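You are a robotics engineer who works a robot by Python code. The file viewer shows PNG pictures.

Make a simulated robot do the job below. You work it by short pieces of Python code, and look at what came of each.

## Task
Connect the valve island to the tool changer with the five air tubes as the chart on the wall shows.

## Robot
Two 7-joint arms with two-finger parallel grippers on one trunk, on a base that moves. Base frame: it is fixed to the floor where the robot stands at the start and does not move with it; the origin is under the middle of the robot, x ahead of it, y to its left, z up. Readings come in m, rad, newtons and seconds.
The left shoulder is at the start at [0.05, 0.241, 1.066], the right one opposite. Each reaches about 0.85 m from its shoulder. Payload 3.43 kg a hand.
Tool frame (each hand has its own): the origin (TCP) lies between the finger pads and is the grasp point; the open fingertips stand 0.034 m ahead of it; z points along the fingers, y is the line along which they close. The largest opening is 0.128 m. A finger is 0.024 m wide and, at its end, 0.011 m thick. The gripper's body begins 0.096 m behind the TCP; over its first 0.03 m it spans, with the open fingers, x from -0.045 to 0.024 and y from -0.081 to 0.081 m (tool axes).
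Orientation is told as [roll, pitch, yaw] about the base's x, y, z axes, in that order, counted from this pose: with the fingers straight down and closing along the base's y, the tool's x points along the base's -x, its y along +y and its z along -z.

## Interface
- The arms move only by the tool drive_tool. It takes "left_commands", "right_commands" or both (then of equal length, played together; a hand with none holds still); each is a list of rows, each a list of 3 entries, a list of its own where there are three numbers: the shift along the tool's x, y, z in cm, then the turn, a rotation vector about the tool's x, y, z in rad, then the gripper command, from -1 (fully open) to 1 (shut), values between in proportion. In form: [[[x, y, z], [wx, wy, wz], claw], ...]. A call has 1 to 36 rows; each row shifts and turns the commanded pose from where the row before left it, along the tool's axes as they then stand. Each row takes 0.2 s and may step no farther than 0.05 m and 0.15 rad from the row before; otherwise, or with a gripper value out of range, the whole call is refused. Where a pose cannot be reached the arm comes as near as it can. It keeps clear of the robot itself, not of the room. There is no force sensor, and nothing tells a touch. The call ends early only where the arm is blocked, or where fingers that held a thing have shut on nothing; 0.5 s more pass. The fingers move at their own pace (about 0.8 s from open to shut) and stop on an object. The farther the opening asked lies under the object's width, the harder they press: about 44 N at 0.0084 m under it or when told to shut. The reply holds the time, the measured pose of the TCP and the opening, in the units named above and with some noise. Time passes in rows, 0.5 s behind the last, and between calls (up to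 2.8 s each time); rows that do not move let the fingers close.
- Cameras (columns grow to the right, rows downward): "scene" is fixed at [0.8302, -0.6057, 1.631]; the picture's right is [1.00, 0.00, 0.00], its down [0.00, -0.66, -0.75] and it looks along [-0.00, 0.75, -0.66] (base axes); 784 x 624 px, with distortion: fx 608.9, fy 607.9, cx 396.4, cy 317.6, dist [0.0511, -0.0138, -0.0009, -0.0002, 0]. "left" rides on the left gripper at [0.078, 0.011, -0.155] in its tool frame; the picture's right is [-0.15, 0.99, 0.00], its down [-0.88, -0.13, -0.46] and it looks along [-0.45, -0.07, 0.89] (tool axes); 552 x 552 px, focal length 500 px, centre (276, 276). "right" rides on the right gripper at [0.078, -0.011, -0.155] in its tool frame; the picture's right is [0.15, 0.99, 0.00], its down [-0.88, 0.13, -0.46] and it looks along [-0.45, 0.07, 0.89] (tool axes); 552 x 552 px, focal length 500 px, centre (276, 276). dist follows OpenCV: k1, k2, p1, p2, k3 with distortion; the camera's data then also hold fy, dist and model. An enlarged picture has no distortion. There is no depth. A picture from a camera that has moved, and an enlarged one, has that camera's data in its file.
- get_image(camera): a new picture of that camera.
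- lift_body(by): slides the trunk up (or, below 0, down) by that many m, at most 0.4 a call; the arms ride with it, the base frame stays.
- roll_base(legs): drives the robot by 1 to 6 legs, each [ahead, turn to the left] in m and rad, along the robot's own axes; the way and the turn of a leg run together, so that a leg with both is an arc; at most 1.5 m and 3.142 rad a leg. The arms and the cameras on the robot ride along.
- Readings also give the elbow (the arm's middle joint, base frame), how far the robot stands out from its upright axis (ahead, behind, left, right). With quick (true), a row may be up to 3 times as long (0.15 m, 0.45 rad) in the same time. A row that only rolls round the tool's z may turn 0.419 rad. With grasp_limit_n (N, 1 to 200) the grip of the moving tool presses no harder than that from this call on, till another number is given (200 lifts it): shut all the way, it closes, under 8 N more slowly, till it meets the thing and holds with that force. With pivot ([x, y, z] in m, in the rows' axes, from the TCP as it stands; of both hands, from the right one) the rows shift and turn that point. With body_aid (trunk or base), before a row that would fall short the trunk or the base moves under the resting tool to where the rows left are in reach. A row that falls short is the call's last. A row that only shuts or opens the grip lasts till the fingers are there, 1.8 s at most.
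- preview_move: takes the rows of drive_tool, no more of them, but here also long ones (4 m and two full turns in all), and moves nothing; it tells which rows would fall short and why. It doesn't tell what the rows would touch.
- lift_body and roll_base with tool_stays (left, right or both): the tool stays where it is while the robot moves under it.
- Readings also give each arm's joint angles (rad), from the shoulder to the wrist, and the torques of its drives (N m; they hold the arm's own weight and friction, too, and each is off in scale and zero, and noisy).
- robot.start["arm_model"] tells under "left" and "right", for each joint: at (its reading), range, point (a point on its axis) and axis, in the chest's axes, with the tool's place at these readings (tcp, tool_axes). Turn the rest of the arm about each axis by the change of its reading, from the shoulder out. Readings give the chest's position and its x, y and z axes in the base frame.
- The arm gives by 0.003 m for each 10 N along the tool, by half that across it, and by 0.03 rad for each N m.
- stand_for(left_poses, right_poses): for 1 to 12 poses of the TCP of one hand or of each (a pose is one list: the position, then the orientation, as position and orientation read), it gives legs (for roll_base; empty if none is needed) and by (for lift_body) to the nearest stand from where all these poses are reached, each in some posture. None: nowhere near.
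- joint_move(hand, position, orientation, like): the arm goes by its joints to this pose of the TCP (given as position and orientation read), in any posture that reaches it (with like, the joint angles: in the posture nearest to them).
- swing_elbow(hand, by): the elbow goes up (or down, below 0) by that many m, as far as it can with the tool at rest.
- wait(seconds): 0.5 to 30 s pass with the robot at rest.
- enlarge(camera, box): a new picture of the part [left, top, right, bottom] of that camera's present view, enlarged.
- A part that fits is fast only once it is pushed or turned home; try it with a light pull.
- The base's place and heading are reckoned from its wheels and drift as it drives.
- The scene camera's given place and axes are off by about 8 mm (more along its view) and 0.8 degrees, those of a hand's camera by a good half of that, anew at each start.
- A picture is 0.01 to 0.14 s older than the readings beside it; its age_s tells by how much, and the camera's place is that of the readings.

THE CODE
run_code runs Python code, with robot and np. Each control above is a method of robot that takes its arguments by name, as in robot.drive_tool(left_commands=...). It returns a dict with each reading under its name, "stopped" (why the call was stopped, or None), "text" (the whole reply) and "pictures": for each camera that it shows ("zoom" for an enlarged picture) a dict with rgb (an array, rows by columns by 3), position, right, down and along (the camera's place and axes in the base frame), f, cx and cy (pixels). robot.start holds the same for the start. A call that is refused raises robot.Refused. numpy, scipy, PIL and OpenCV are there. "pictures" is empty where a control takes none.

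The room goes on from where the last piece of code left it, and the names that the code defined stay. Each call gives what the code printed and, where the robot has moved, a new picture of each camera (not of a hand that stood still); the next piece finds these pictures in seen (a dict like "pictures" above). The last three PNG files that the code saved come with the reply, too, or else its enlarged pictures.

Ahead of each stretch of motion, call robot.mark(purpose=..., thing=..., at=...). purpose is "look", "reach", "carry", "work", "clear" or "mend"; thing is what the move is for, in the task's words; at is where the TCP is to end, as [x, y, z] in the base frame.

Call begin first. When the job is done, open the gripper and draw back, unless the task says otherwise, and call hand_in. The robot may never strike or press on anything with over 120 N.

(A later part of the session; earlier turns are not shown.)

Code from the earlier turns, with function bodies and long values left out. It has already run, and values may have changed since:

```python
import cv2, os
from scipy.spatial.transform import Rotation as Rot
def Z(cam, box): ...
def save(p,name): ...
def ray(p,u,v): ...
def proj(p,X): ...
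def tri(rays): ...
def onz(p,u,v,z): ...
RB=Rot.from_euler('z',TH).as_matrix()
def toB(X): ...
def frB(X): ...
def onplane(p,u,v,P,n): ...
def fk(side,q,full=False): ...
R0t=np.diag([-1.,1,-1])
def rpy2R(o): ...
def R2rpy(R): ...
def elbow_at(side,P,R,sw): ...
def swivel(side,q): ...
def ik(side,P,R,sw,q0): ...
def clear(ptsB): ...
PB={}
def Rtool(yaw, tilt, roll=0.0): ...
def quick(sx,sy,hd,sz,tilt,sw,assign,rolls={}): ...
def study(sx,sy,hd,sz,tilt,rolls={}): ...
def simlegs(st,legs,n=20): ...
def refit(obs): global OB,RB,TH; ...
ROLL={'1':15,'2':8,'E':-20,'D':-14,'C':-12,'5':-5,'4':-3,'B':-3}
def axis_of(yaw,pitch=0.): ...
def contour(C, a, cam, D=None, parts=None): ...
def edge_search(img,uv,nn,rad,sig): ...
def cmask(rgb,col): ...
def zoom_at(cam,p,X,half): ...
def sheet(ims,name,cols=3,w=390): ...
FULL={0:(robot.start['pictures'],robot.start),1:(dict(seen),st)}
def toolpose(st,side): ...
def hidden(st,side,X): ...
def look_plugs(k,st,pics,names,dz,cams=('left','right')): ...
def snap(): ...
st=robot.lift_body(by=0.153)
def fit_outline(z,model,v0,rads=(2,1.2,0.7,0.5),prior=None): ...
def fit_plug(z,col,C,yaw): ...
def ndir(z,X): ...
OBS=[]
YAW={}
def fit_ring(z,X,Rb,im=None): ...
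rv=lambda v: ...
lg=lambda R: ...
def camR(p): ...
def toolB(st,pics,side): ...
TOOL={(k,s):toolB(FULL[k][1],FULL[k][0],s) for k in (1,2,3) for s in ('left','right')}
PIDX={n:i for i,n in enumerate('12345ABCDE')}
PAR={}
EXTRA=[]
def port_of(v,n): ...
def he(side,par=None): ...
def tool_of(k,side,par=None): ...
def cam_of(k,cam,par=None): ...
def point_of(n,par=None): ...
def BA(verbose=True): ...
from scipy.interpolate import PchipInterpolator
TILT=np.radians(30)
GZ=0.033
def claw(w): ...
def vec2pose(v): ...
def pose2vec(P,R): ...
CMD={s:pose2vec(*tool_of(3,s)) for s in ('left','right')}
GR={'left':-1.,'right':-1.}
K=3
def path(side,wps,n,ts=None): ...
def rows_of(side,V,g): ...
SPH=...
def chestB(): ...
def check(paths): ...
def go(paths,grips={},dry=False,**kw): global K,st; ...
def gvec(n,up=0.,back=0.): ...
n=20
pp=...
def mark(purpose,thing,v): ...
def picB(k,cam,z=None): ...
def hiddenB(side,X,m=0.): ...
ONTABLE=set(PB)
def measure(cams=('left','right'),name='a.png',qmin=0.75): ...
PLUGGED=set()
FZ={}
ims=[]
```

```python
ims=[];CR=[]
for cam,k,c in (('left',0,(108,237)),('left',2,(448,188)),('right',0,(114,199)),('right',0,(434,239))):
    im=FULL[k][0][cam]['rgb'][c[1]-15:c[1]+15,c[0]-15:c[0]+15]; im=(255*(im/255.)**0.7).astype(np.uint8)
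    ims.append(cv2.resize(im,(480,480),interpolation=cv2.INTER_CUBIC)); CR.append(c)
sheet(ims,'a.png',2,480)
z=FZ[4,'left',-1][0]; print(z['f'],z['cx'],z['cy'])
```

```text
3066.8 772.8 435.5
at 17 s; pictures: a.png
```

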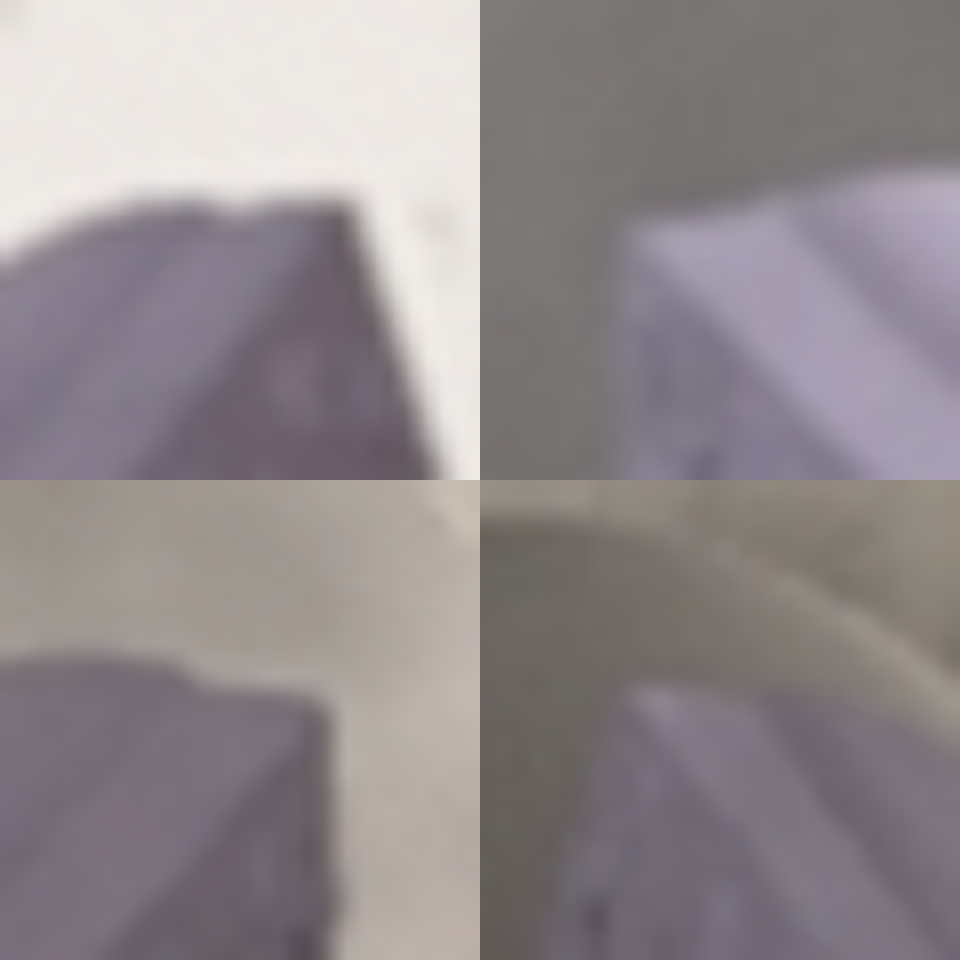

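```python
FO=[('left',-1,0.1278,(115.03,234.3)),('left',1,0.1278,(441.7,187.0)),('right',-1,0.1279,(119.9,198.0)),('right',1,0.1279,(428.0,236.7))]
FO=[(c,sg,w,(np.array(uv)-276)/500,0.0008) for c,sg,w,uv in FO]
for (c,sg),uv in {('left',-1):(371,94),('left',1):(94,104),('right',-1):(430,91),('right',1):(138,81)}.items():
    z,w=FZ[4,c,sg]; FO.append((c,sg,w,(np.array(uv)-[z['cx'],z['cy']])/z['f'],0.0006))
def fres():
    r=[]
    for c,sg,w,u,sd in FO:
        t,Q=he(c); f=PAR['fing']; X=(np.array([f[0],sg*(w/2+f[1]),f[2]])-t)@Q; r+=list((X[:2]/X[2]-u)/sd)
    return np.array(r)
EXTRA[:]=[(fres,['fing','heleft','heright'],('fingers',))]
XPRI={'fing':([0.012,0.0005,0.034],[.0005,.0005,.0004])}
def BA(verbose=True):
    pri={'scene':(np.zeros(6),[.03,.03,.015,.03,.03,.03]),'ports':([0.4235,-0.097,0.885,0,0.04,0.05],[.03,.03,.03,.03,.0002,.002]),'zp':([0.85],[.03])}; pri.update(XPRI)
    for s in ('left','right'): pri['he'+s]=(np.zeros(6),[.004]*3+[.008]*3)
    groups={}
    for o in OBS:
        k,cam,n=o[:3]; groups.setdefault((k,cam),[]).append(o)
        if cam!='scene': pri['v',k,cam]=(np.zeros(6),[.003,.003,.0005,.0008,.0008,.004] if k==1 else [.0005]*3+[.0008]*3)
        if n not in PIDX: pri['p',n]=(np.r_[PB[n][0][:2],0],[.05,.05,.00015])
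    keys=list(pri); off={};i=0
    for k in keys:
        off[k]=slice(i,i+len(pri[k][0])); i+=len(pri[k][0]); PAR.setdefault(k,np.array(pri[k][0],float))
    N=i; x0=np.concatenate([pri[k][0] for k in keys]); sd=np.concatenate([pri[k][1] for k in keys])
    def gres(k,cam,os_):
        c,Q=cam_of(k,cam); X=(np.array([point_of(o[2]) for o in os_])-c)@Q
        return ((X[:,:2]/X[:,2:]-np.array([o[3] for o in os_]))/np.hypot(0.00015,0.00008/X[:,2:])).ravel()
    terms=EXTRA+[((lambda k=k,cam=cam,os_=os_: gres(k,cam,os_)),(['scene'] if cam=='scene' else ['he'+cam,('v',k,cam)])+['ports','zp']+list({('p',o[2]) for o in os_ if o[2] not in PIDX}),(k,cam)) for (k,cam),os_ in groups.items()]
    for it in range(8):
        x=np.concatenate([PAR[k] for k in keys]); H=np.diag(1/sd**2); g=(x-x0)/sd**2
        for f,deps,_ in terms:
            r=f(); cols=[];idx=[]
            for d in deps:
                for j in range(len(PAR[d])):
                    PAR[d][j]+=1e-6; cols.append((f()-r)/1e-6); PAR[d][j]-=1e-6; idx.append(off[d].start+j)
            J=np.array(cols).T; w=1/(1+(r/3)**2)**(0.5 if it<3 else 1); H[np.ix_(idx,idx)]+=J.T@(w[:,None]*J); g[idx]+=J.T@(w*r)
        dx=-np.linalg.solve(H,g)
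        for k in keys: PAR[k]=PAR[k]+dx[off[k]]
        if np.abs(dx).max()<2e-5 and it>=3: break
    C=np.sqrt(np.diag(np.linalg.inv(H)))
    if verbose:
        for k in ('heleft','heright','ports','zp','fing'): print(k,(PAR[k]*1000).round(2),'+-',(C[off[k]]*1000).round(2))
        for f,_,name in terms[-(verbose if verbose is not True else 99):]: print(name,'rms %.2f'%np.sqrt(np.mean(f()**2)),len(f())//2,(PAR.get(('v',)+tuple(name),np.zeros(0))*1000).round(1))
BA()
print(point_of('whiteL'),point_of('whiteR'),point_of('yellowR'))
```

```text
heleft [ 0.19 -0.09  3.22 -0.54 -4.85  1.86] +- [0.46 0.3  0.54 1.39 1.38 0.93]
heright [ 5.87  0.97 -7.85  5.36 -4.48 12.76] +- [0.55 0.33 0.55 1.78 1.5  0.95]
ports [ 416.68 -103.87  893.98  -10.13   40.03   50.01] +- [0.54 0.5  0.89 0.96 0.06 0.13]
zp [856.17] +- [0.9]
fing [11.94  0.72 34.04] +- [0.37 0.1  0.38]
('fingers',) rms 0.45 8 []
(1, 'left') rms 1.12 4 [-1.2  0.  -0.   0.  -0.1 -0.6]
(1, 'right') rms 0.17 3 [-2.1 -0.7 -0.1  0.   0.1  0.3]
(2, 'left') rms 0.48 5 [-0.3  0.2  0.2  0.2  0.3 -0.4]
(2, 'right') rms 0.03 1 [-0.1 -0.1 -0.  -0.   0.  -0. ]
(3, 'left') rms 0.50 11 [ 0.4 -0.  -0.2 -0.4 -0.3  1. ]
(3, 'right') rms 0.48 11 [ 0.   0.2 -0.   0.  -0.1 -0.1]
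(-1, 'scene') rms 0.46 20 []
(4, 'left') rms 0.60 2 [ 0.1 -0.2 -0.1 -0.1  0.1 -0.2]
(4, 'right') rms 0.45 3 [ 0.  -0.1  0.2 -0.1  0.   0.1]
[ 0.2701 -0.0717  0.8563] [ 0.2462 -0.5551  0.8563] [ 0.2158 -0.561   0.8561]
at 17 s; pictures: none, as the robot has not moved
```

```python
def gvec(n,up=0.,ahead=0.003): return np.r_[point_of(n)+[0,0,up+0.0008]+ahead*axis_of(YAW[n]),YAW[n],TILT,0]
YAW['whiteL']=np.radians(89.2);YAW['whiteR']=np.radians(-95.8)
n=7
pp={'left':path('left',[gvec('whiteL',0.024)],n),'right':path('right',[gvec('whiteR',0.024)],n)}
check(pp)
go(pp,{'left':claw(0.028),'right':claw(0.0195)})
measure(); BA(3)
def rel(side,n):
    v=pose2vec(*tool_of(K,side)); d=(point_of(n)-v[:3])@Rot.from_euler('z',v[3]).as_matrix(); print(side,n,'plug from grasp point (ahead,left,up) mm',(d*1000).round(2),'hand yaw %.2f'%np.degrees(v[3]),'est-cmd',((v-CMD[side])*1000).round(1))
rel('left','whiteL');rel('right','whiteR');rel('right','yellowR')
```

```text
left arm axis clearance 0.109 (row 0) hand 0.067 reach 0.574
right arm axis clearance 0.101 (row 0) hand 0.040 reach 0.514
hand-hand 0.070
stop 5 t 18.8 stopped None ["left joints allow a turn about the tool's z of: [1.92, -4.014]", "right joints allow a turn about the tool's z of: [3.491, -2.443]"] chest z 1.2192
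   left meas-cmd mm/mrad [ 1.3 -0.6  1.9  0.3 -2.5 -0.7] w 0.0279 sw 115 tq [10.41, -1.05, 3.65, -2.23, -0.46, 0.21, 0.04]
   right meas-cmd mm/mrad [-0.2  1.   0.6  3.9 -0.2 -2.2] w 0.0189 sw 108 tq [16.55, 0.27, 4.44, -0.1, -0.33, 0.51, -0.08]
left  whiteL q0.92 (-0.5,0.3) yaw 88.9 sc 1.012; yellowL q0.88 (-0.6,0.3) yaw 91.6 sc 0.991;
right  redR q0.93 (-0.0,-0.0) yaw -77.9 sc 1.002; whiteR q0.92 (-0.0,-0.0) yaw -95.9 sc 1.012; yellowR q0.72 (-0.0,-0.1) yaw -88.7 sc 0.996;
heleft [ 0.27 -0.11  3.18 -0.88 -4.71  2.1 ] +- [0.43 0.29 0.52 1.26 1.32 0.87]
heright [ 5.93  0.98 -7.92  5.15 -4.59 13.02] +- [0.51 0.32 0.53 1.61 1.45 0.88]
ports [ 416.91 -103.82  894.04  -10.5    40.04   50.02] +- [0.45 0.44 0.76 0.86 0.06 0.13]
zp [856.18] +- [0.77]
fing [11.94  0.73 34.01] +- [0.36 0.09 0.38]
(4, 'right') rms 0.42 3 [ 0.  -0.1  0.2 -0.1  0.   0.1]
(5, 'left') rms 0.20 2 [-0.4 -0.1 -0.1 -0.   0.1 -0. ]
(5, 'right') rms 0.09 2 [ 0.1 -0.   0.   0.  -0.1 -0. ]
left whiteL plug from grasp point (ahead,left,up) mm [ -2.16   0.73 -26.64] hand yaw 89.22 est-cmd [ 0.9 -0.8  1.9  0.3 -2.5 -0.5]
right whiteR plug from grasp point (ahead,left,up) mm [ -1.99   0.29 -25.43] hand yaw -95.58 est-cmd [-0.1  1.   0.6  3.8 -0.2 -2.2]
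right yellowR plug from grasp point (ahead,left,up) mm [  6.84 -29.33 -25.59] hand yaw -95.58 est-cmd [-0.1  1.   0.6  3.8 -0.2 -2.2]
at 19 s; pictures: scene, right, left, a.png
```

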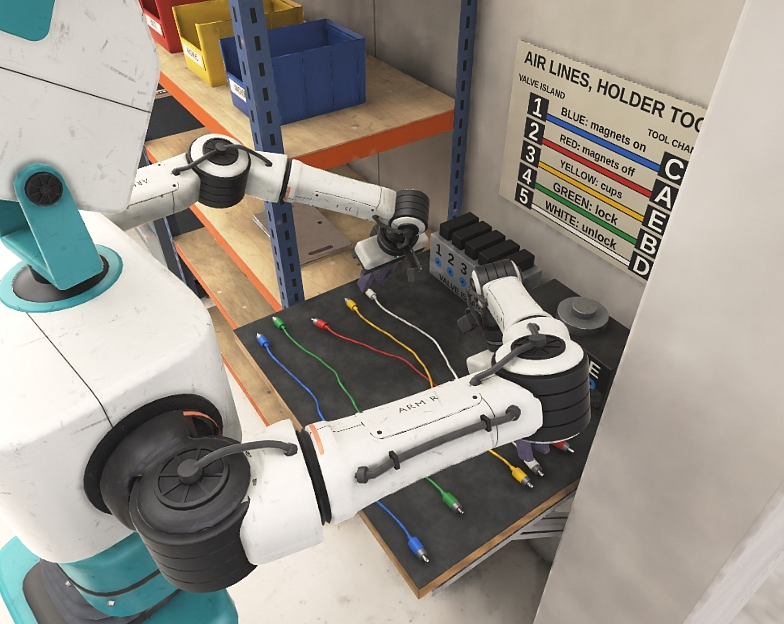

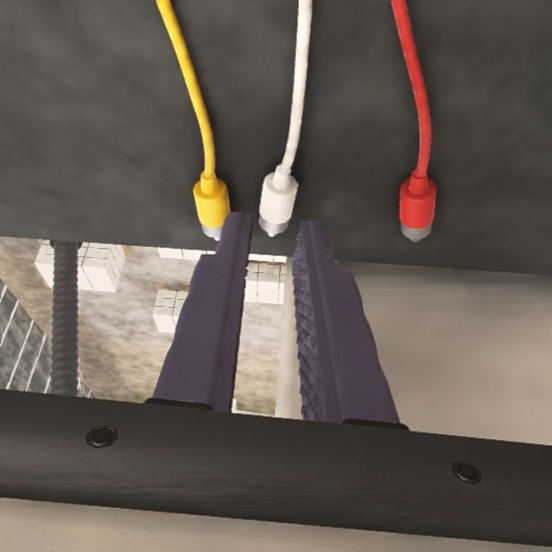

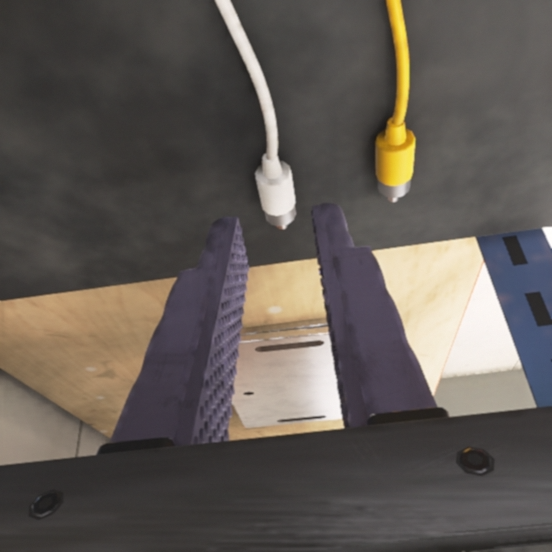

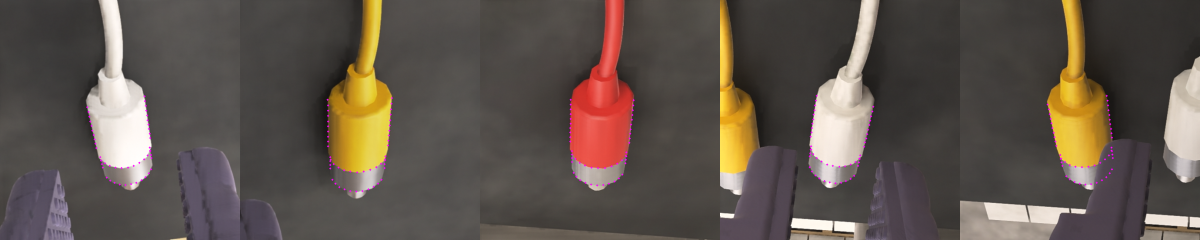

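```python
def bias(side): return pose2vec(*tool_of(K,side))-CMD[side]
n=4
pp={s:path(s,[gvec(nm)-bias(s)*[1,1,.8,1,0,0]],n) for s,nm in (('left','whiteL'),('right','whiteR'))}
go(pp)
measure(); BA(2)
rel('left','whiteL');rel('right','whiteR')
```

```text
stop 6 t 20.0 stopped None ["left joints allow a turn about the tool's z of: [1.92, -4.014]", "right joints allow a turn about the tool's z of: [3.491, -2.443]"] chest z 1.2192
   left meas-cmd mm/mrad [ 0.3 -0.7  1.8  1.1 -2.8 -0.5] w 0.0279 sw 115 tq [10.65, -1.29, 3.46, -2.06, -0.43, 0.25, 0.0]
   right meas-cmd mm/mrad [ 0.7  0.6  0.4  6.6 -0.3 -2.2] w 0.0189 sw 108 tq [15.67, -0.46, 4.12, 0.38, -0.42, 0.33, -0.07]
left  whiteL q0.88 (0.1,0.2) yaw 88.9 sc 1.008; yellowL q0.92 (0.1,0.2) yaw 91.6 sc 0.993;
right  redR q0.88 (0.5,0.4) yaw -77.9 sc 1.004; whiteR q0.88 (0.6,0.2) yaw -96.0 sc 1.011; yellowR q0.38 (0.5,0.3) yaw -88.9 sc 1.010;
heleft [ 0.3  -0.09  3.14 -1.06 -4.78  1.92] +- [0.42 0.28 0.51 1.19 1.29 0.85]
heright [ 6.01  0.97 -7.93  4.71 -4.61 12.77] +- [0.5  0.32 0.52 1.55 1.42 0.85]
ports [ 416.92 -103.8   894.18  -10.24   40.04   50.02] +- [0.41 0.4  0.7  0.8  0.05 0.12]
zp [856.32] +- [0.7]
fing [11.93  0.74 34.  ] +- [0.35 0.09 0.38]
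(6, 'left') rms 0.16 2 [ 0.1 -0.1 -0.1  0.  -0.1  0.1]
(6, 'right') rms 0.32 2 [-0.4  0.1 -0.1  0.   0.2  0.1]
left whiteL plug from grasp point (ahead,left,up) mm [-3.03 -0.53 -0.85] hand yaw 89.25 est-cmd [ 0.4 -0.7  1.7  1.2 -2.8 -0.6]
right whiteR plug from grasp point (ahead,left,up) mm [-3.27 -0.26 -0.48] hand yaw -95.63 est-cmd [ 0.2  0.7  0.3  6.7 -0.3 -2.4]
at 20 s; pictures: scene, right, left, a.png
```

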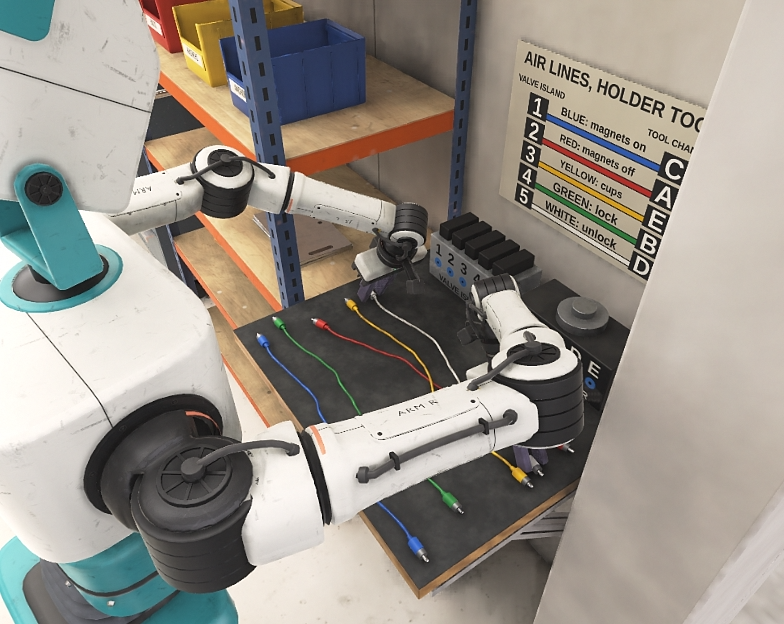

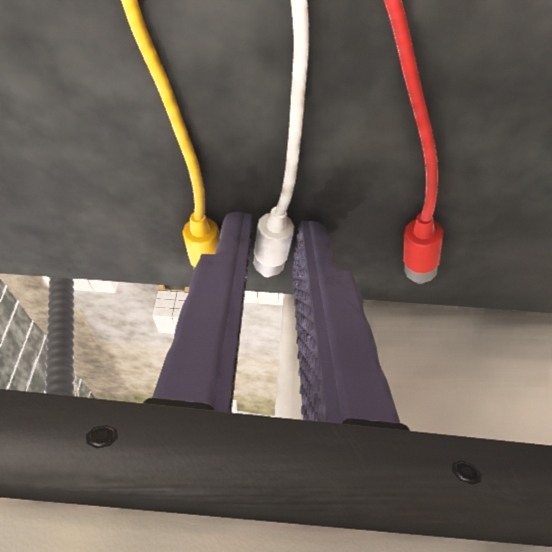

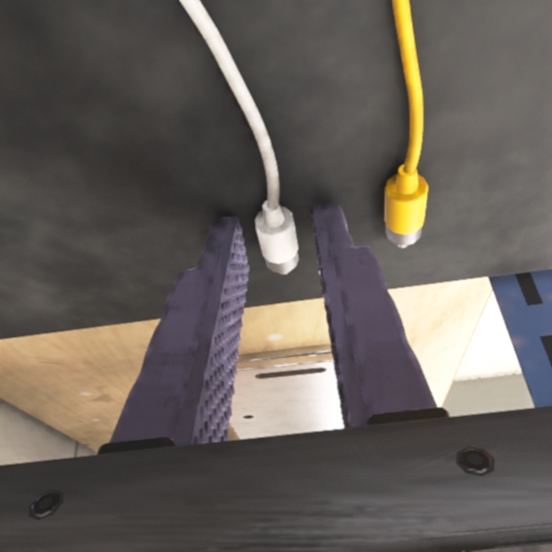

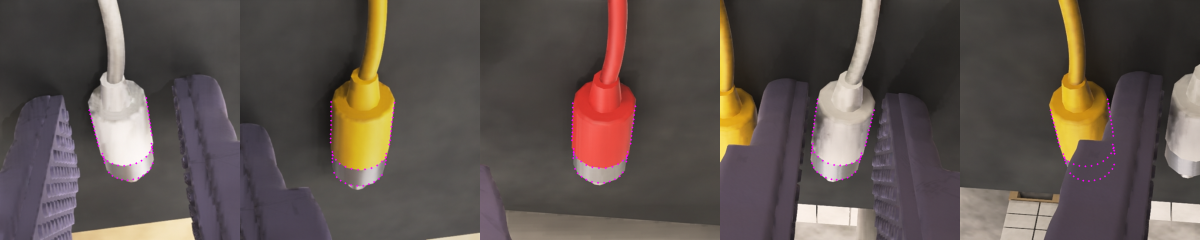

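```python
def contour2(C,a,cam):
    P,T,N=[list(x) for x in contour(C,a,cam,parts=['body','collar','mid','front'])]
    w=cam-C; wp=w-(w@a)*a; e1=wp/np.linalg.norm(wp); e2=np.cross(a,e1)
    def arc(r,s,phs,name):
        for ph in np.radians(phs):
            for ph in (ph,-ph): P.append(C+s*a+r*(np.cos(ph)*e1+np.sin(ph)*e2));T.append(-np.sin(ph)*e1+np.cos(ph)*e2);N.append(name)
    arc(0.0029,-0.018,[90,100,108,116,124,132],'rring'); arc(0.0071,-0.0096,[104,112,120,128,136,144],'rearlow')
    return np.array(P),np.array(T),np.array(N)
def inhand_model(v):  # body centre in the tool frame, yaw and pitch of the plug in the hand
    return np.array(v[:3]),Rtool(0,TILT).T@axis_of(v[3],v[4])
def toolpic(side,z): t,Q=he(side); return dict(z,position=t,right=Q[:,0],down=Q[:,1],along=Q[:,2])
INH={}
def inhand(side,upd=True,sdepth=0.0003):
    v0=INH[side]; p=toolpic(side,FULL[K][0][side]); z=toolpic(side,zoom_at(side,p,v0[:3],0.02)); o=z['position']; d0=np.linalg.norm(v0[:3]-o)
    model=lambda v: contour2(*inhand_model(v),o)
    v,q,e,res,N=fit_outline(z,model,v0,rads=(1.5,1,0.6,0.4),prior=lambda v:[(np.linalg.norm(v[:3]-o)-d0)/sdepth*3,(v[3]-v0[3])*2,(v[4]-v0[4])*2])
    im=z['rgb'].copy()
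    for u in proj(z,model(v)[0]): cv2.circle(im,(int(round(u[0])),int(round(u[1]))),2,(255,0,255),-1)
    C,a=inhand_model(v); tip=Rtool(0,TILT)@(C+0.027*a-[0,0,GZ])
    print(side,'in hand: centre',(Rtool(0,TILT)@(C-[0,0,GZ])*1000).round(2),'yaw,pitch',np.degrees(v[3:]).round(2),'tip',(tip*1000).round(2),'q %.2f'%q)
    if upd: INH[side]=v
    return im
def setinhand(side,n):
    P,R=tool_of(K,side); v=pose2vec(P,R); INH[side]=np.r_[(point_of(n)-P)@R,YAW[n]-v[3],TILT-v[4]]
setinhand('left','whiteL');setinhand('right','whiteR')
ims=[inhand(s) for s in ('left','right')]
go({s:np.array([CMD[s]]) for s in CMD},{'left':1.,'right':1.})
ONTABLE-={'whiteL','whiteR'}
ims+=[inhand(s) for s in ('left','right')]
sheet(ims,'a.png',2,552)
```

```text
left in hand: centre [-2.96 -0.51 -0.78] yaw,pitch [-0.45 -1.41] tip [24.03 -0.73 -1.44] q 0.79
right in hand: centre [-3.24 -0.21 -0.44] yaw,pitch [-0.27 -1.46] tip [23.75 -0.34 -1.13] q 0.83
stop 7 t 20.8 stopped None ["left joints allow a turn about the tool's z of: [1.92, -4.014]", "right joints allow a turn about the tool's z of: [3.491, -2.443]"] chest z 1.2191
   left meas-cmd mm/mrad [ 0.2 -0.8  1.8  0.9 -2.9 -0.6] w 0.0136 sw 115 tq [10.36, -1.37, 3.4, -2.42, -0.43, 0.29, -0.03]
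   right meas-cmd mm/mrad [ 0.7  0.6  0.4  6.8 -0.3 -1.8] w 0.0134 sw 108 tq [16.13, 0.15, 4.32, -0.21, -0.28, 0.54, -0.12]
left in hand: centre [-2.77 -0.24 -0.55] yaw,pitch [-0.77 -1.9 ] tip [24.22 -0.6  -1.45] q 0.60
right in hand: centre [-3.09 -0.02 -0.23] yaw,pitch [ 0.18 -1.32] tip [23.91  0.07 -0.85] q 0.66
at 21 s; pictures: scene, right, left, a.png
```

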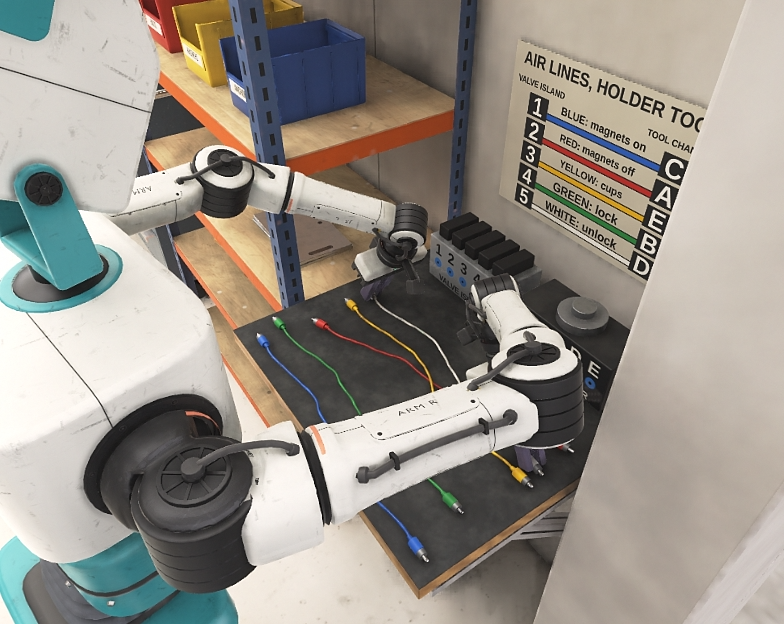

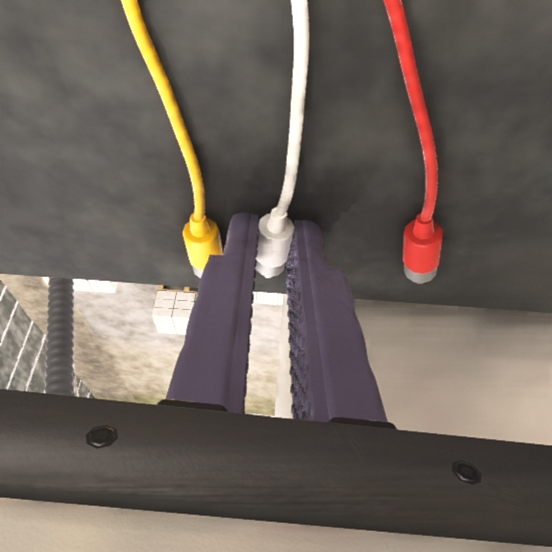

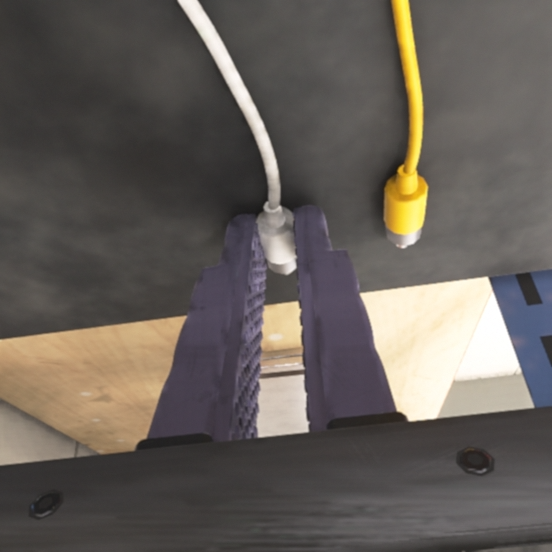

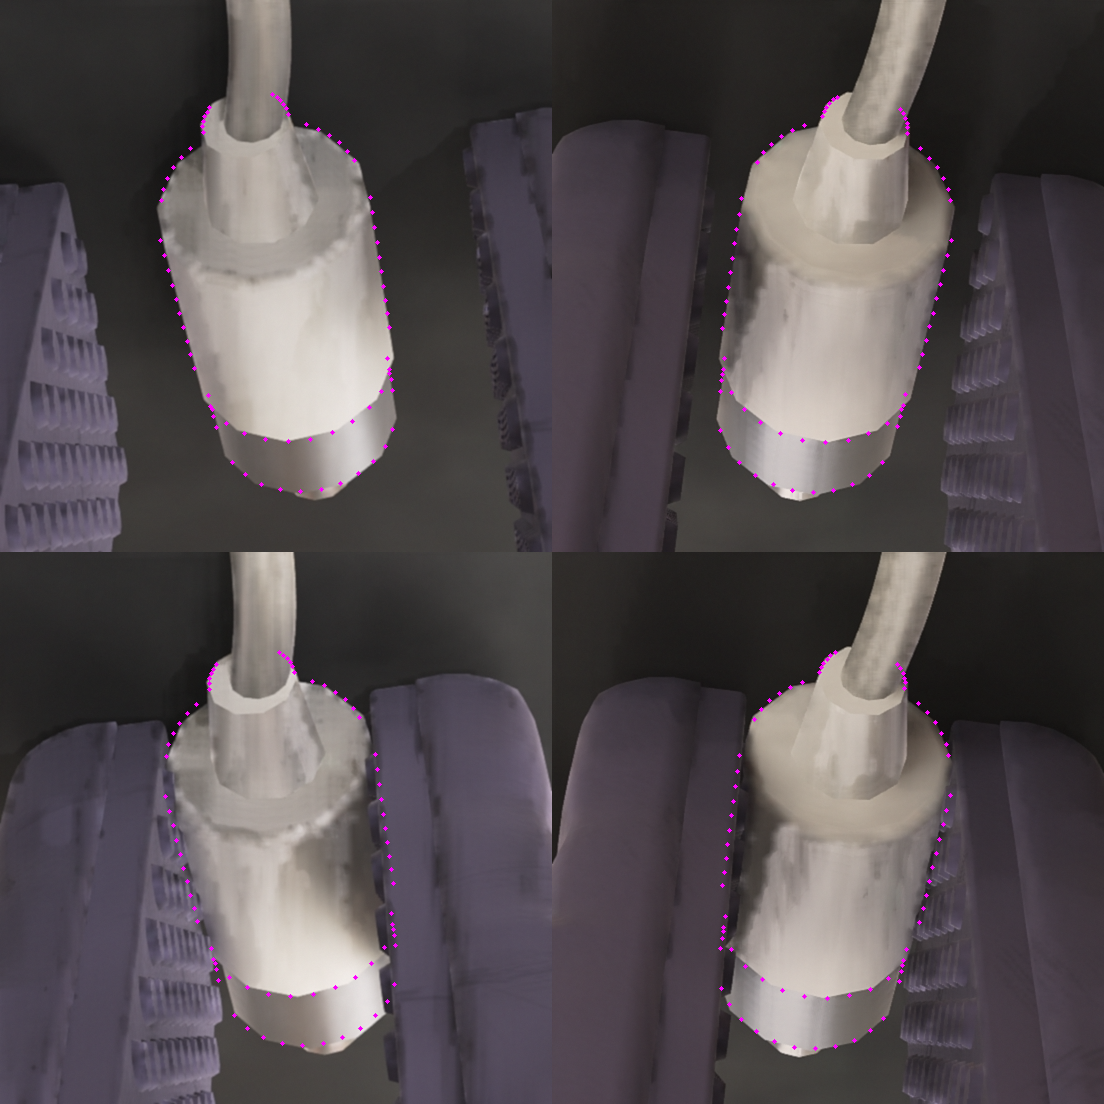

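```python
PB_=np.radians(1.4)
def tip_tool(side):
    v=INH[side].copy(); v[4]+=PB_; v[3]*=0.5; C,a=inhand_model(v); return C+0.027*a,a
def pvec(side,n,gap,roll=None,up=0.):   # hand pose with the stem's tip 'gap' before the port
    yaw=PAR['ports'][3]; tip,a=tip_tool(side); r=np.radians(ROLL.get(n,0) if roll is None else roll)
    tilt=TILT-(INH[side][4]+PB_); R=Rtool(yaw,tilt,r)
    P=point_of(n)-gap*axis_of(yaw)+[0,0,up]-R@tip
    return np.r_[P+GZ*R[:,2],yaw,tilt,r]
def tiperr(side,n,pr=True):
    P,R=tool_of(K,side); tip,a=tip_tool(side); Rp=Rot.from_euler('z',PAR['ports'][3]).as_matrix(); d=(P+R@tip-point_of(n))@Rp; a=(R@a)@Rp
    if pr: print(side,n,'tip from port (in,left,up) mm',(d*1000).round(2),'axis deg',np.degrees(a[1:]).round(2),'est-cmd',(bias(side)*1000).round(1))
    return d
ROLL={'1':15,'2':8,'3':3,'E':-18,'D':-11,'C':-10,'5':-3,'4':-4,'B':0,'A':3}
def carry(side,n,N,h=0.06):
    a=CMD[side].copy(); e=pvec(side,n,0.010); e2=pvec(side,n,0.035,up=0.004)
    w1=a.copy(); w1[2]+=0.035; w1[1]+=0.04*(e[1]-a[1])
    w2=(a+e2)/2; w2[2]=a[2]+h; w2[0]=a[0]+0.35*(e2[0]-a[0])
    return path(side,[w1,w2,e2,e],N,ts=[0.12,0.5,0.9,1])
pp={'left':carry('left','5',22),'right':carry('right','D',22)}
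go(pp,dry=True)
```

```text
left arm axis clearance 0.109 (row 14) hand 0.067 reach 0.577
right arm axis clearance 0.103 (row 2) hand 0.040 reach 0.518
hand-hand 0.015
max step [(np.float64(1.76), np.float64(0.158)), (np.float64(1.11), np.float64(0.169))]
every row is in reach
at 21 s; pictures: scene
```

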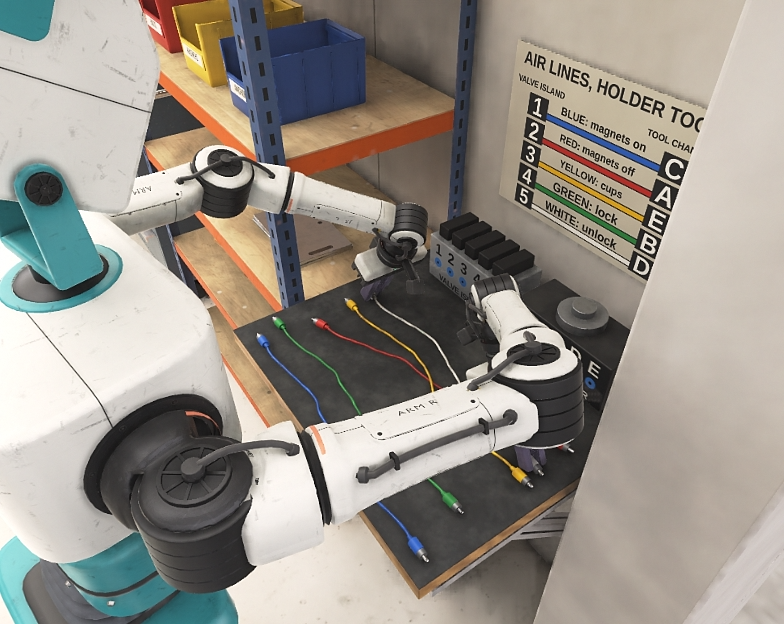

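```python
def ss(u,a,b): x=np.clip((u-a)/(b-a),0,1); return x*x*(3-2*x)
def carry(side,n,N,h=0.06,dx=0.,t0=0.):
    a=CMD[side].copy(); e=pvec(side,n,0.010); u=np.arange(1,N+1)/N; V=np.tile(a,(N,1)); d=e-a
    V[:,0]+=d[0]*ss(u,0.12+t0,1)+dx*(ss(u,0.05,0.4)-ss(u,0.4,0.9))
    V[:,1]+=d[1]*(0.08*ss(u,0.04,0.25)+0.92*ss(u,0.28,0.95))
    V[:,2]+=h*ss(u,0,0.25)+(d[2]-h)*ss(u,0.5,0.95)
    V[:,3]+=d[3]*ss(u,0.06,0.88); V[:,4]+=d[4]*ss(u,0.3,0.9); V[:,5]+=d[5]*ss(u,0.3,0.9)
    return V
ROLL.update({'D':-9,'5':-4})
pp={'left':carry('left','5',22),'right':carry('right','D',22)}
check(pp); print([max(np.linalg.norm(r[1]) for r in rows_of(s,pp[s],np.ones(22))) for s in pp]); check({s:pp[s][-1:] for s in pp})
```

```text
left arm axis clearance 0.094 (row 9) hand 0.066 reach 0.578
right arm axis clearance 0.102 (row 21) hand 0.039 reach 0.518
hand-hand 0.038
[np.float64(0.13025759607194257), np.float64(0.1390949502611626)]
left arm axis clearance 0.123 (row 0) hand 0.187 reach 0.557
right arm axis clearance 0.102 (row 0) hand 0.083 reach 0.495
hand-hand 0.038
at 21 s; pictures: none, as the robot has not moved
```

```python
mark('carry','white air tube to valve island port 5 and tool changer port D',pp['left'][-1])
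go(pp)
measure(); BA(2)
sheet([inhand(s) for s in ('left','right')],'b.png',2,552)
tiperr('left','5');tiperr('right','D')
```

```text
stop 8 t 25.5 stopped None ["left joints allow a turn about the tool's z of: [0.698, -5.411]", "right joints allow a turn about the tool's z of: [5.411, -1.222]"] chest z 1.2193
   left meas-cmd mm/mrad [-0.9 -0.4  0.9 -1.8  4.1 -0.5] w 0.0136 sw 108 tq [10.36, -1.03, 4.92, -1.59, -0.37, -0.34, 0.06]
   right meas-cmd mm/mrad [ 0.3  1.2  0.2 -3.8  5.8  3.5] w 0.0134 sw 113 tq [16.21, -0.88, 5.02, -0.79, -0.73, 0.03, -0.07]
left  3 q0.99 (0.4,0.7); 4 q0.86 (0.5,0.7); 5 q0.39 (-0.0,0.9); A q0.98 (0.7,0.8); B q0.99 (0.9,0.8);
right  A q0.99 (0.8,0.4); B q0.99 (0.7,0.4); C q0.35 (0.8,0.3); D q0.45 (1.1,0.5); E q0.84 (1.0,0.3);
heleft [ 0.39 -0.15  3.03 -1.18 -4.44  1.91] +- [0.4  0.25 0.49 1.14 1.17 0.7 ]
heright [ 6.14  1.02 -8.04  4.4  -4.81 12.27] +- [0.47 0.3  0.5  1.49 1.33 0.73]
ports [ 416.95 -103.6   894.29   -9.92   40.04   50.04] +- [0.36 0.34 0.61 0.75 0.05 0.11]
zp [856.42] +- [0.66]
fing [11.96  0.76 33.95] +- [0.35 0.09 0.37]
(8, 'left') rms 0.28 4 [-0.6 -0.3 -0.3  0.2  0.1 -0.2]
(8, 'right') rms 0.40 3 [-0.1 -0.7  0.1 -0.5 -0.   0.1]
left in hand: centre [-2.82 -0.33 -0.61] yaw,pitch [-0.88 -1.85] tip [24.17 -0.75 -1.48] q 0.52
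right in hand: centre [-3.16  0.19 -0.31] yaw,pitch [ 0.   -1.06] tip [23.83  0.19 -0.81] q 0.64
left 5 tip from port (in,left,up) mm [-11.64  -1.09   0.52] axis deg [-0.56  0.32] est-cmd [-1.5 -0.7  0.6 -2.1  4.1 -0.3]
right D tip from port (in,left,up) mm [-10.01   0.37   0.4 ] axis deg [-0.14  0.59] est-cmd [ 0.2  0.5  0.4 -3.8  5.8  3.1]
at 26 s; pictures: scene, right, left, a.png, b.png
```

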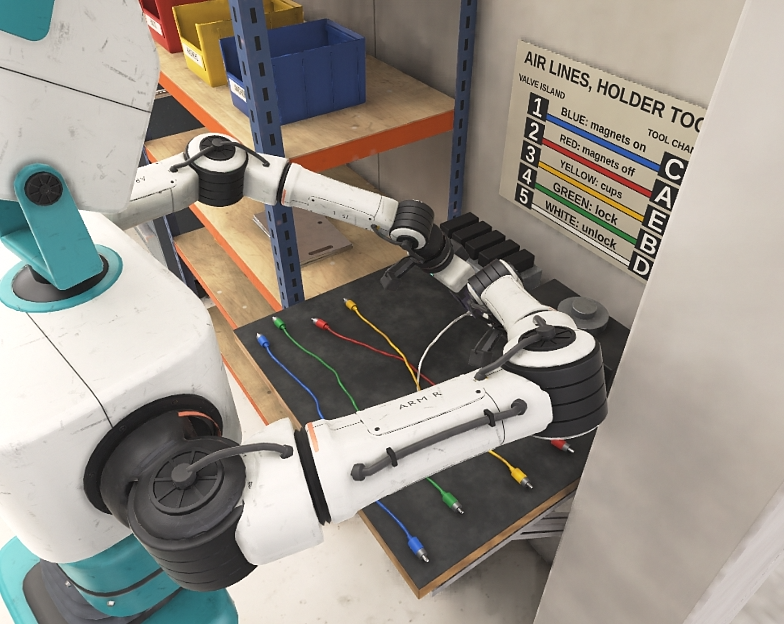

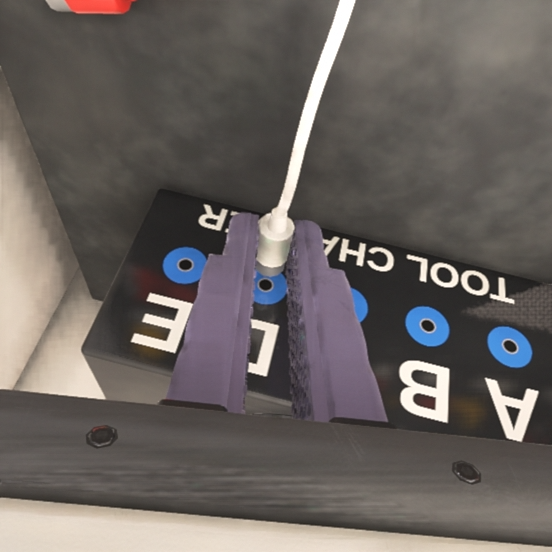

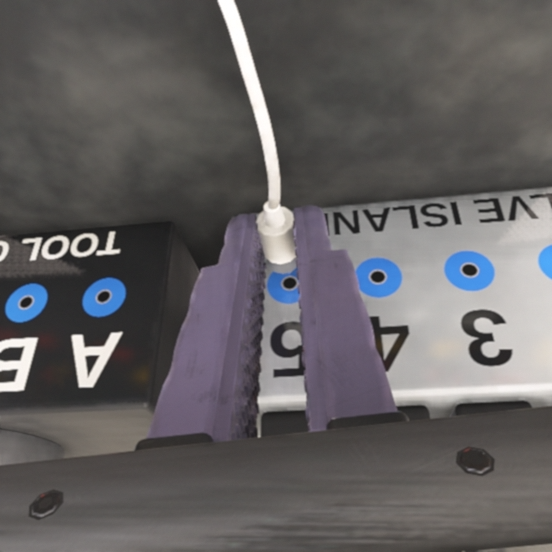

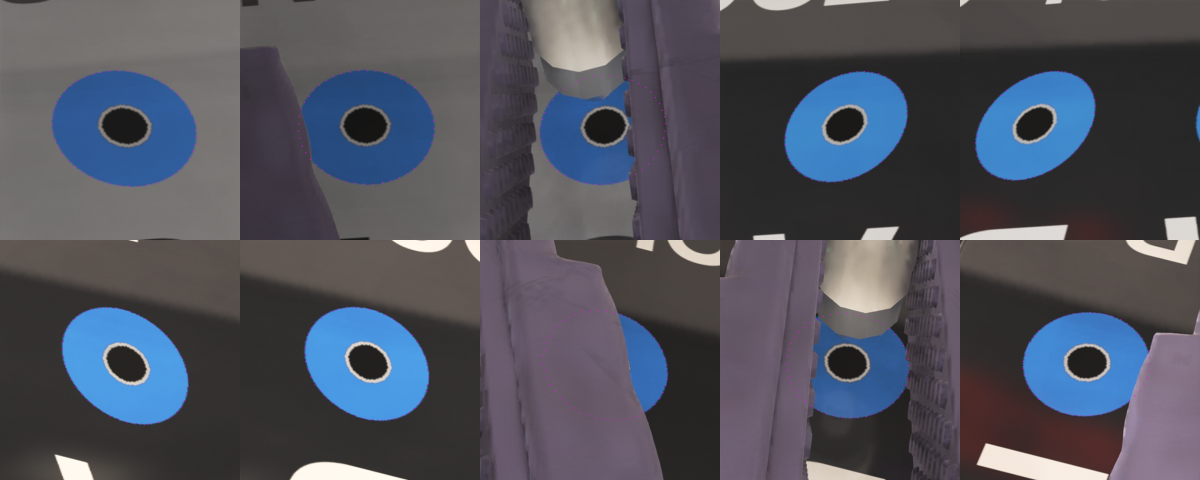

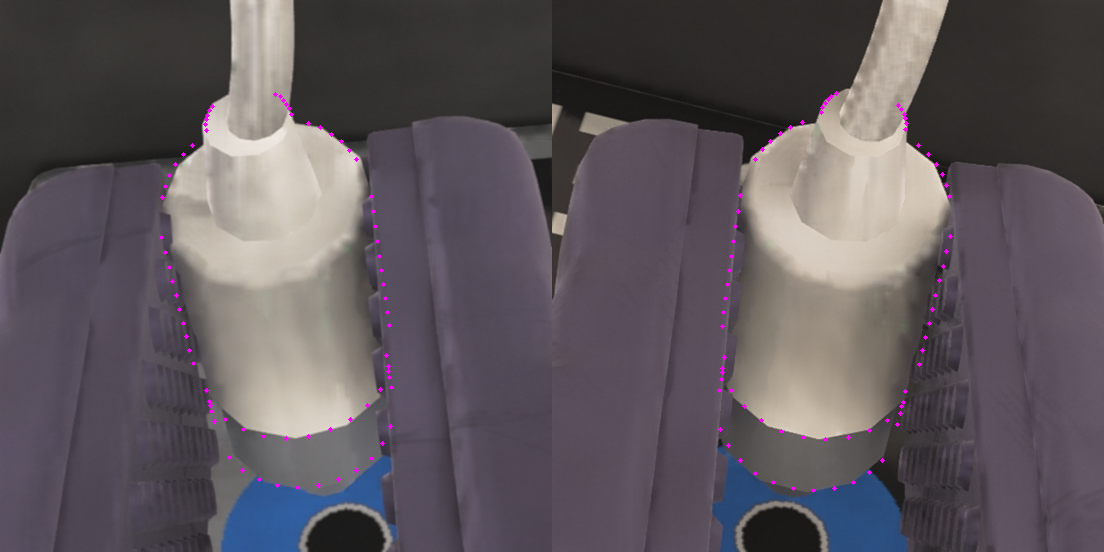

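```python
def tip_tool(side):
    v=INH[side].copy(); v[4]+=PB_; v[3]*=0.25; v[1]*=0.5; C,a=inhand_model(v); return C+0.027*a,a
def circ(C,a,r,n=40):
    e1=np.cross(a,[0,1,0.]) if abs(a[1])<0.9 else np.cross(a,[0,0,1.]); e1/=np.linalg.norm(e1); e2=np.cross(a,e1); ph=np.linspace(0,2*np.pi,n)
    return C+r*(np.outer(np.cos(ph),e1)+np.outer(np.sin(ph),e2))
def overlay(side,n):
    P,R=tool_of(K,side); tip,a=tip_tool(side); tip=P+R@tip;a=R@a
    z=picB(K,side,zoom_at(side,picB(K,side),tip,0.01)); im=cv2.resize(z['rgb'],None,fx=2,fy=2,interpolation=cv2.INTER_CUBIC)
    for X,c in ((circ(tip,a,0.0015,20),(255,0,255)),(circ(tip-0.002*a,a,0.0026,20),(255,255,0)),(circ(tip-0.009*a,a,0.007),(255,0,0)),(circ(point_of(n),np.array([1.,0,0]),0.0033,24),(0,255,0))):
        for u in proj(z,X)*2: cv2.circle(im,(int(round(u[0])),int(round(u[1]))),1,c,-1)
    return im[276:828,276:828]
sheet([overlay('left','5'),overlay('right','D')],'a.png',2,552)
tiperr('left','5');tiperr('right','D')
```

```text
left 5 tip from port (in,left,up) mm [-11.63  -0.82   0.5 ] axis deg [-0.34  0.3 ] est-cmd [-1.5 -0.7  0.6 -2.1  4.1 -0.3]
right D tip from port (in,left,up) mm [-10.01   0.28   0.41] axis deg [-0.14  0.59] est-cmd [ 0.2  0.5  0.4 -3.8  5.8  3.1]
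at 26 s; pictures: a.png
```

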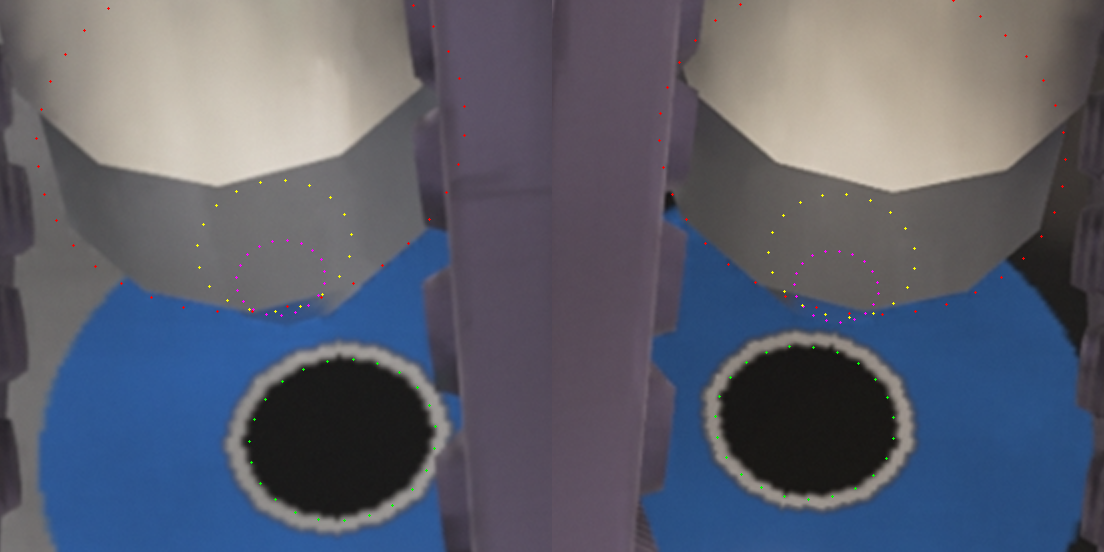

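```python
AX=lambda: axis_of(PAR['ports'][3])
def pushpath(side,n,depth,N=9):
    d=tiperr(side,n,False); Rp=Rot.from_euler('z',PAR['ports'][3]).as_matrix(); u=np.arange(1,N+1)/N; V=np.tile(CMD[side],(N,1))
    D=np.stack([(depth-d[0])*u,-d[1]*ss(u,0,0.3),-d[2]*ss(u,0,0.3)],1); V[:,:3]+=D@Rp.T
    return V
def status(ports,ov=False):
    measure(cams=tuple(ports),name=None); BA(False)
    ims=[inhand(s) for s in ports]
    for s,n in ports.items(): tiperr(s,n)
    if ov: ims+=[overlay(s,n) for s,n in ports.items()]
    sheet(ims,'b.png',2,552)
PT={'left':'5','right':'D'}
pp={s:pushpath(s,n,0.0115) for s,n in PT.items()}
mark('work','push the white air tube into ports 5 and D',pp['left'][-1])
go(pp); status(PT)
```

```text
stop 9 t 27.6 stopped None ["left joints allow a turn about the tool's z of: [0.524, -5.411]", "right joints allow a turn about the tool's z of: [5.411, -1.047]"] chest z 1.2194
   left meas-cmd mm/mrad [-7.8 -1.3  1.5 -3.7 -9.5  0.8] w 0.0136 sw 106 tq [12.33, -0.47, 5.11, -5.87, -1.8, -1.62, -0.04]
   right meas-cmd mm/mrad [ -5.8   1.    0.4  -3.3 -11.1  -2.8] w 0.0134 sw 112 tq [20.32, -0.1, 5.68, -3.88, -2.62, -1.16, -0.11]
left  3 q0.99 (-0.3,0.8); 4 q0.99 (-0.2,0.7); 5 q0.32 (-0.3,2.4); A q0.97 (-0.0,0.6); B q0.58 (0.1,0.6);
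right  A q0.99 (-0.1,0.0); B q0.99 (-0.1,0.0); C q0.56 (-0.1,0.1); D q0.33 (0.5,2.1); E q0.99 (0.1,0.1);
left in hand: centre [-2.78  0.   -0.59] yaw,pitch [ 0.38 -1.57] tip [24.21  0.18 -1.33] q 0.57
right in hand: centre [-3.17  0.13 -0.32] yaw,pitch [-0.01 -1.12] tip [23.83  0.12 -0.85] q 0.64
left 5 tip from port (in,left,up) mm [ 4.75 -0.17  0.33] axis deg [-0.13 -0.22] est-cmd [-8.2 -1.1  1.2 -3.5 -9.6  0.6]
right D tip from port (in,left,up) mm [ 5.26  0.33 -0.34] axis deg [-0.28 -0.43] est-cmd [ -5.9   0.9   0.5  -3.5 -11.1  -2.6]
at 28 s; pictures: scene, right, left, b.png
```

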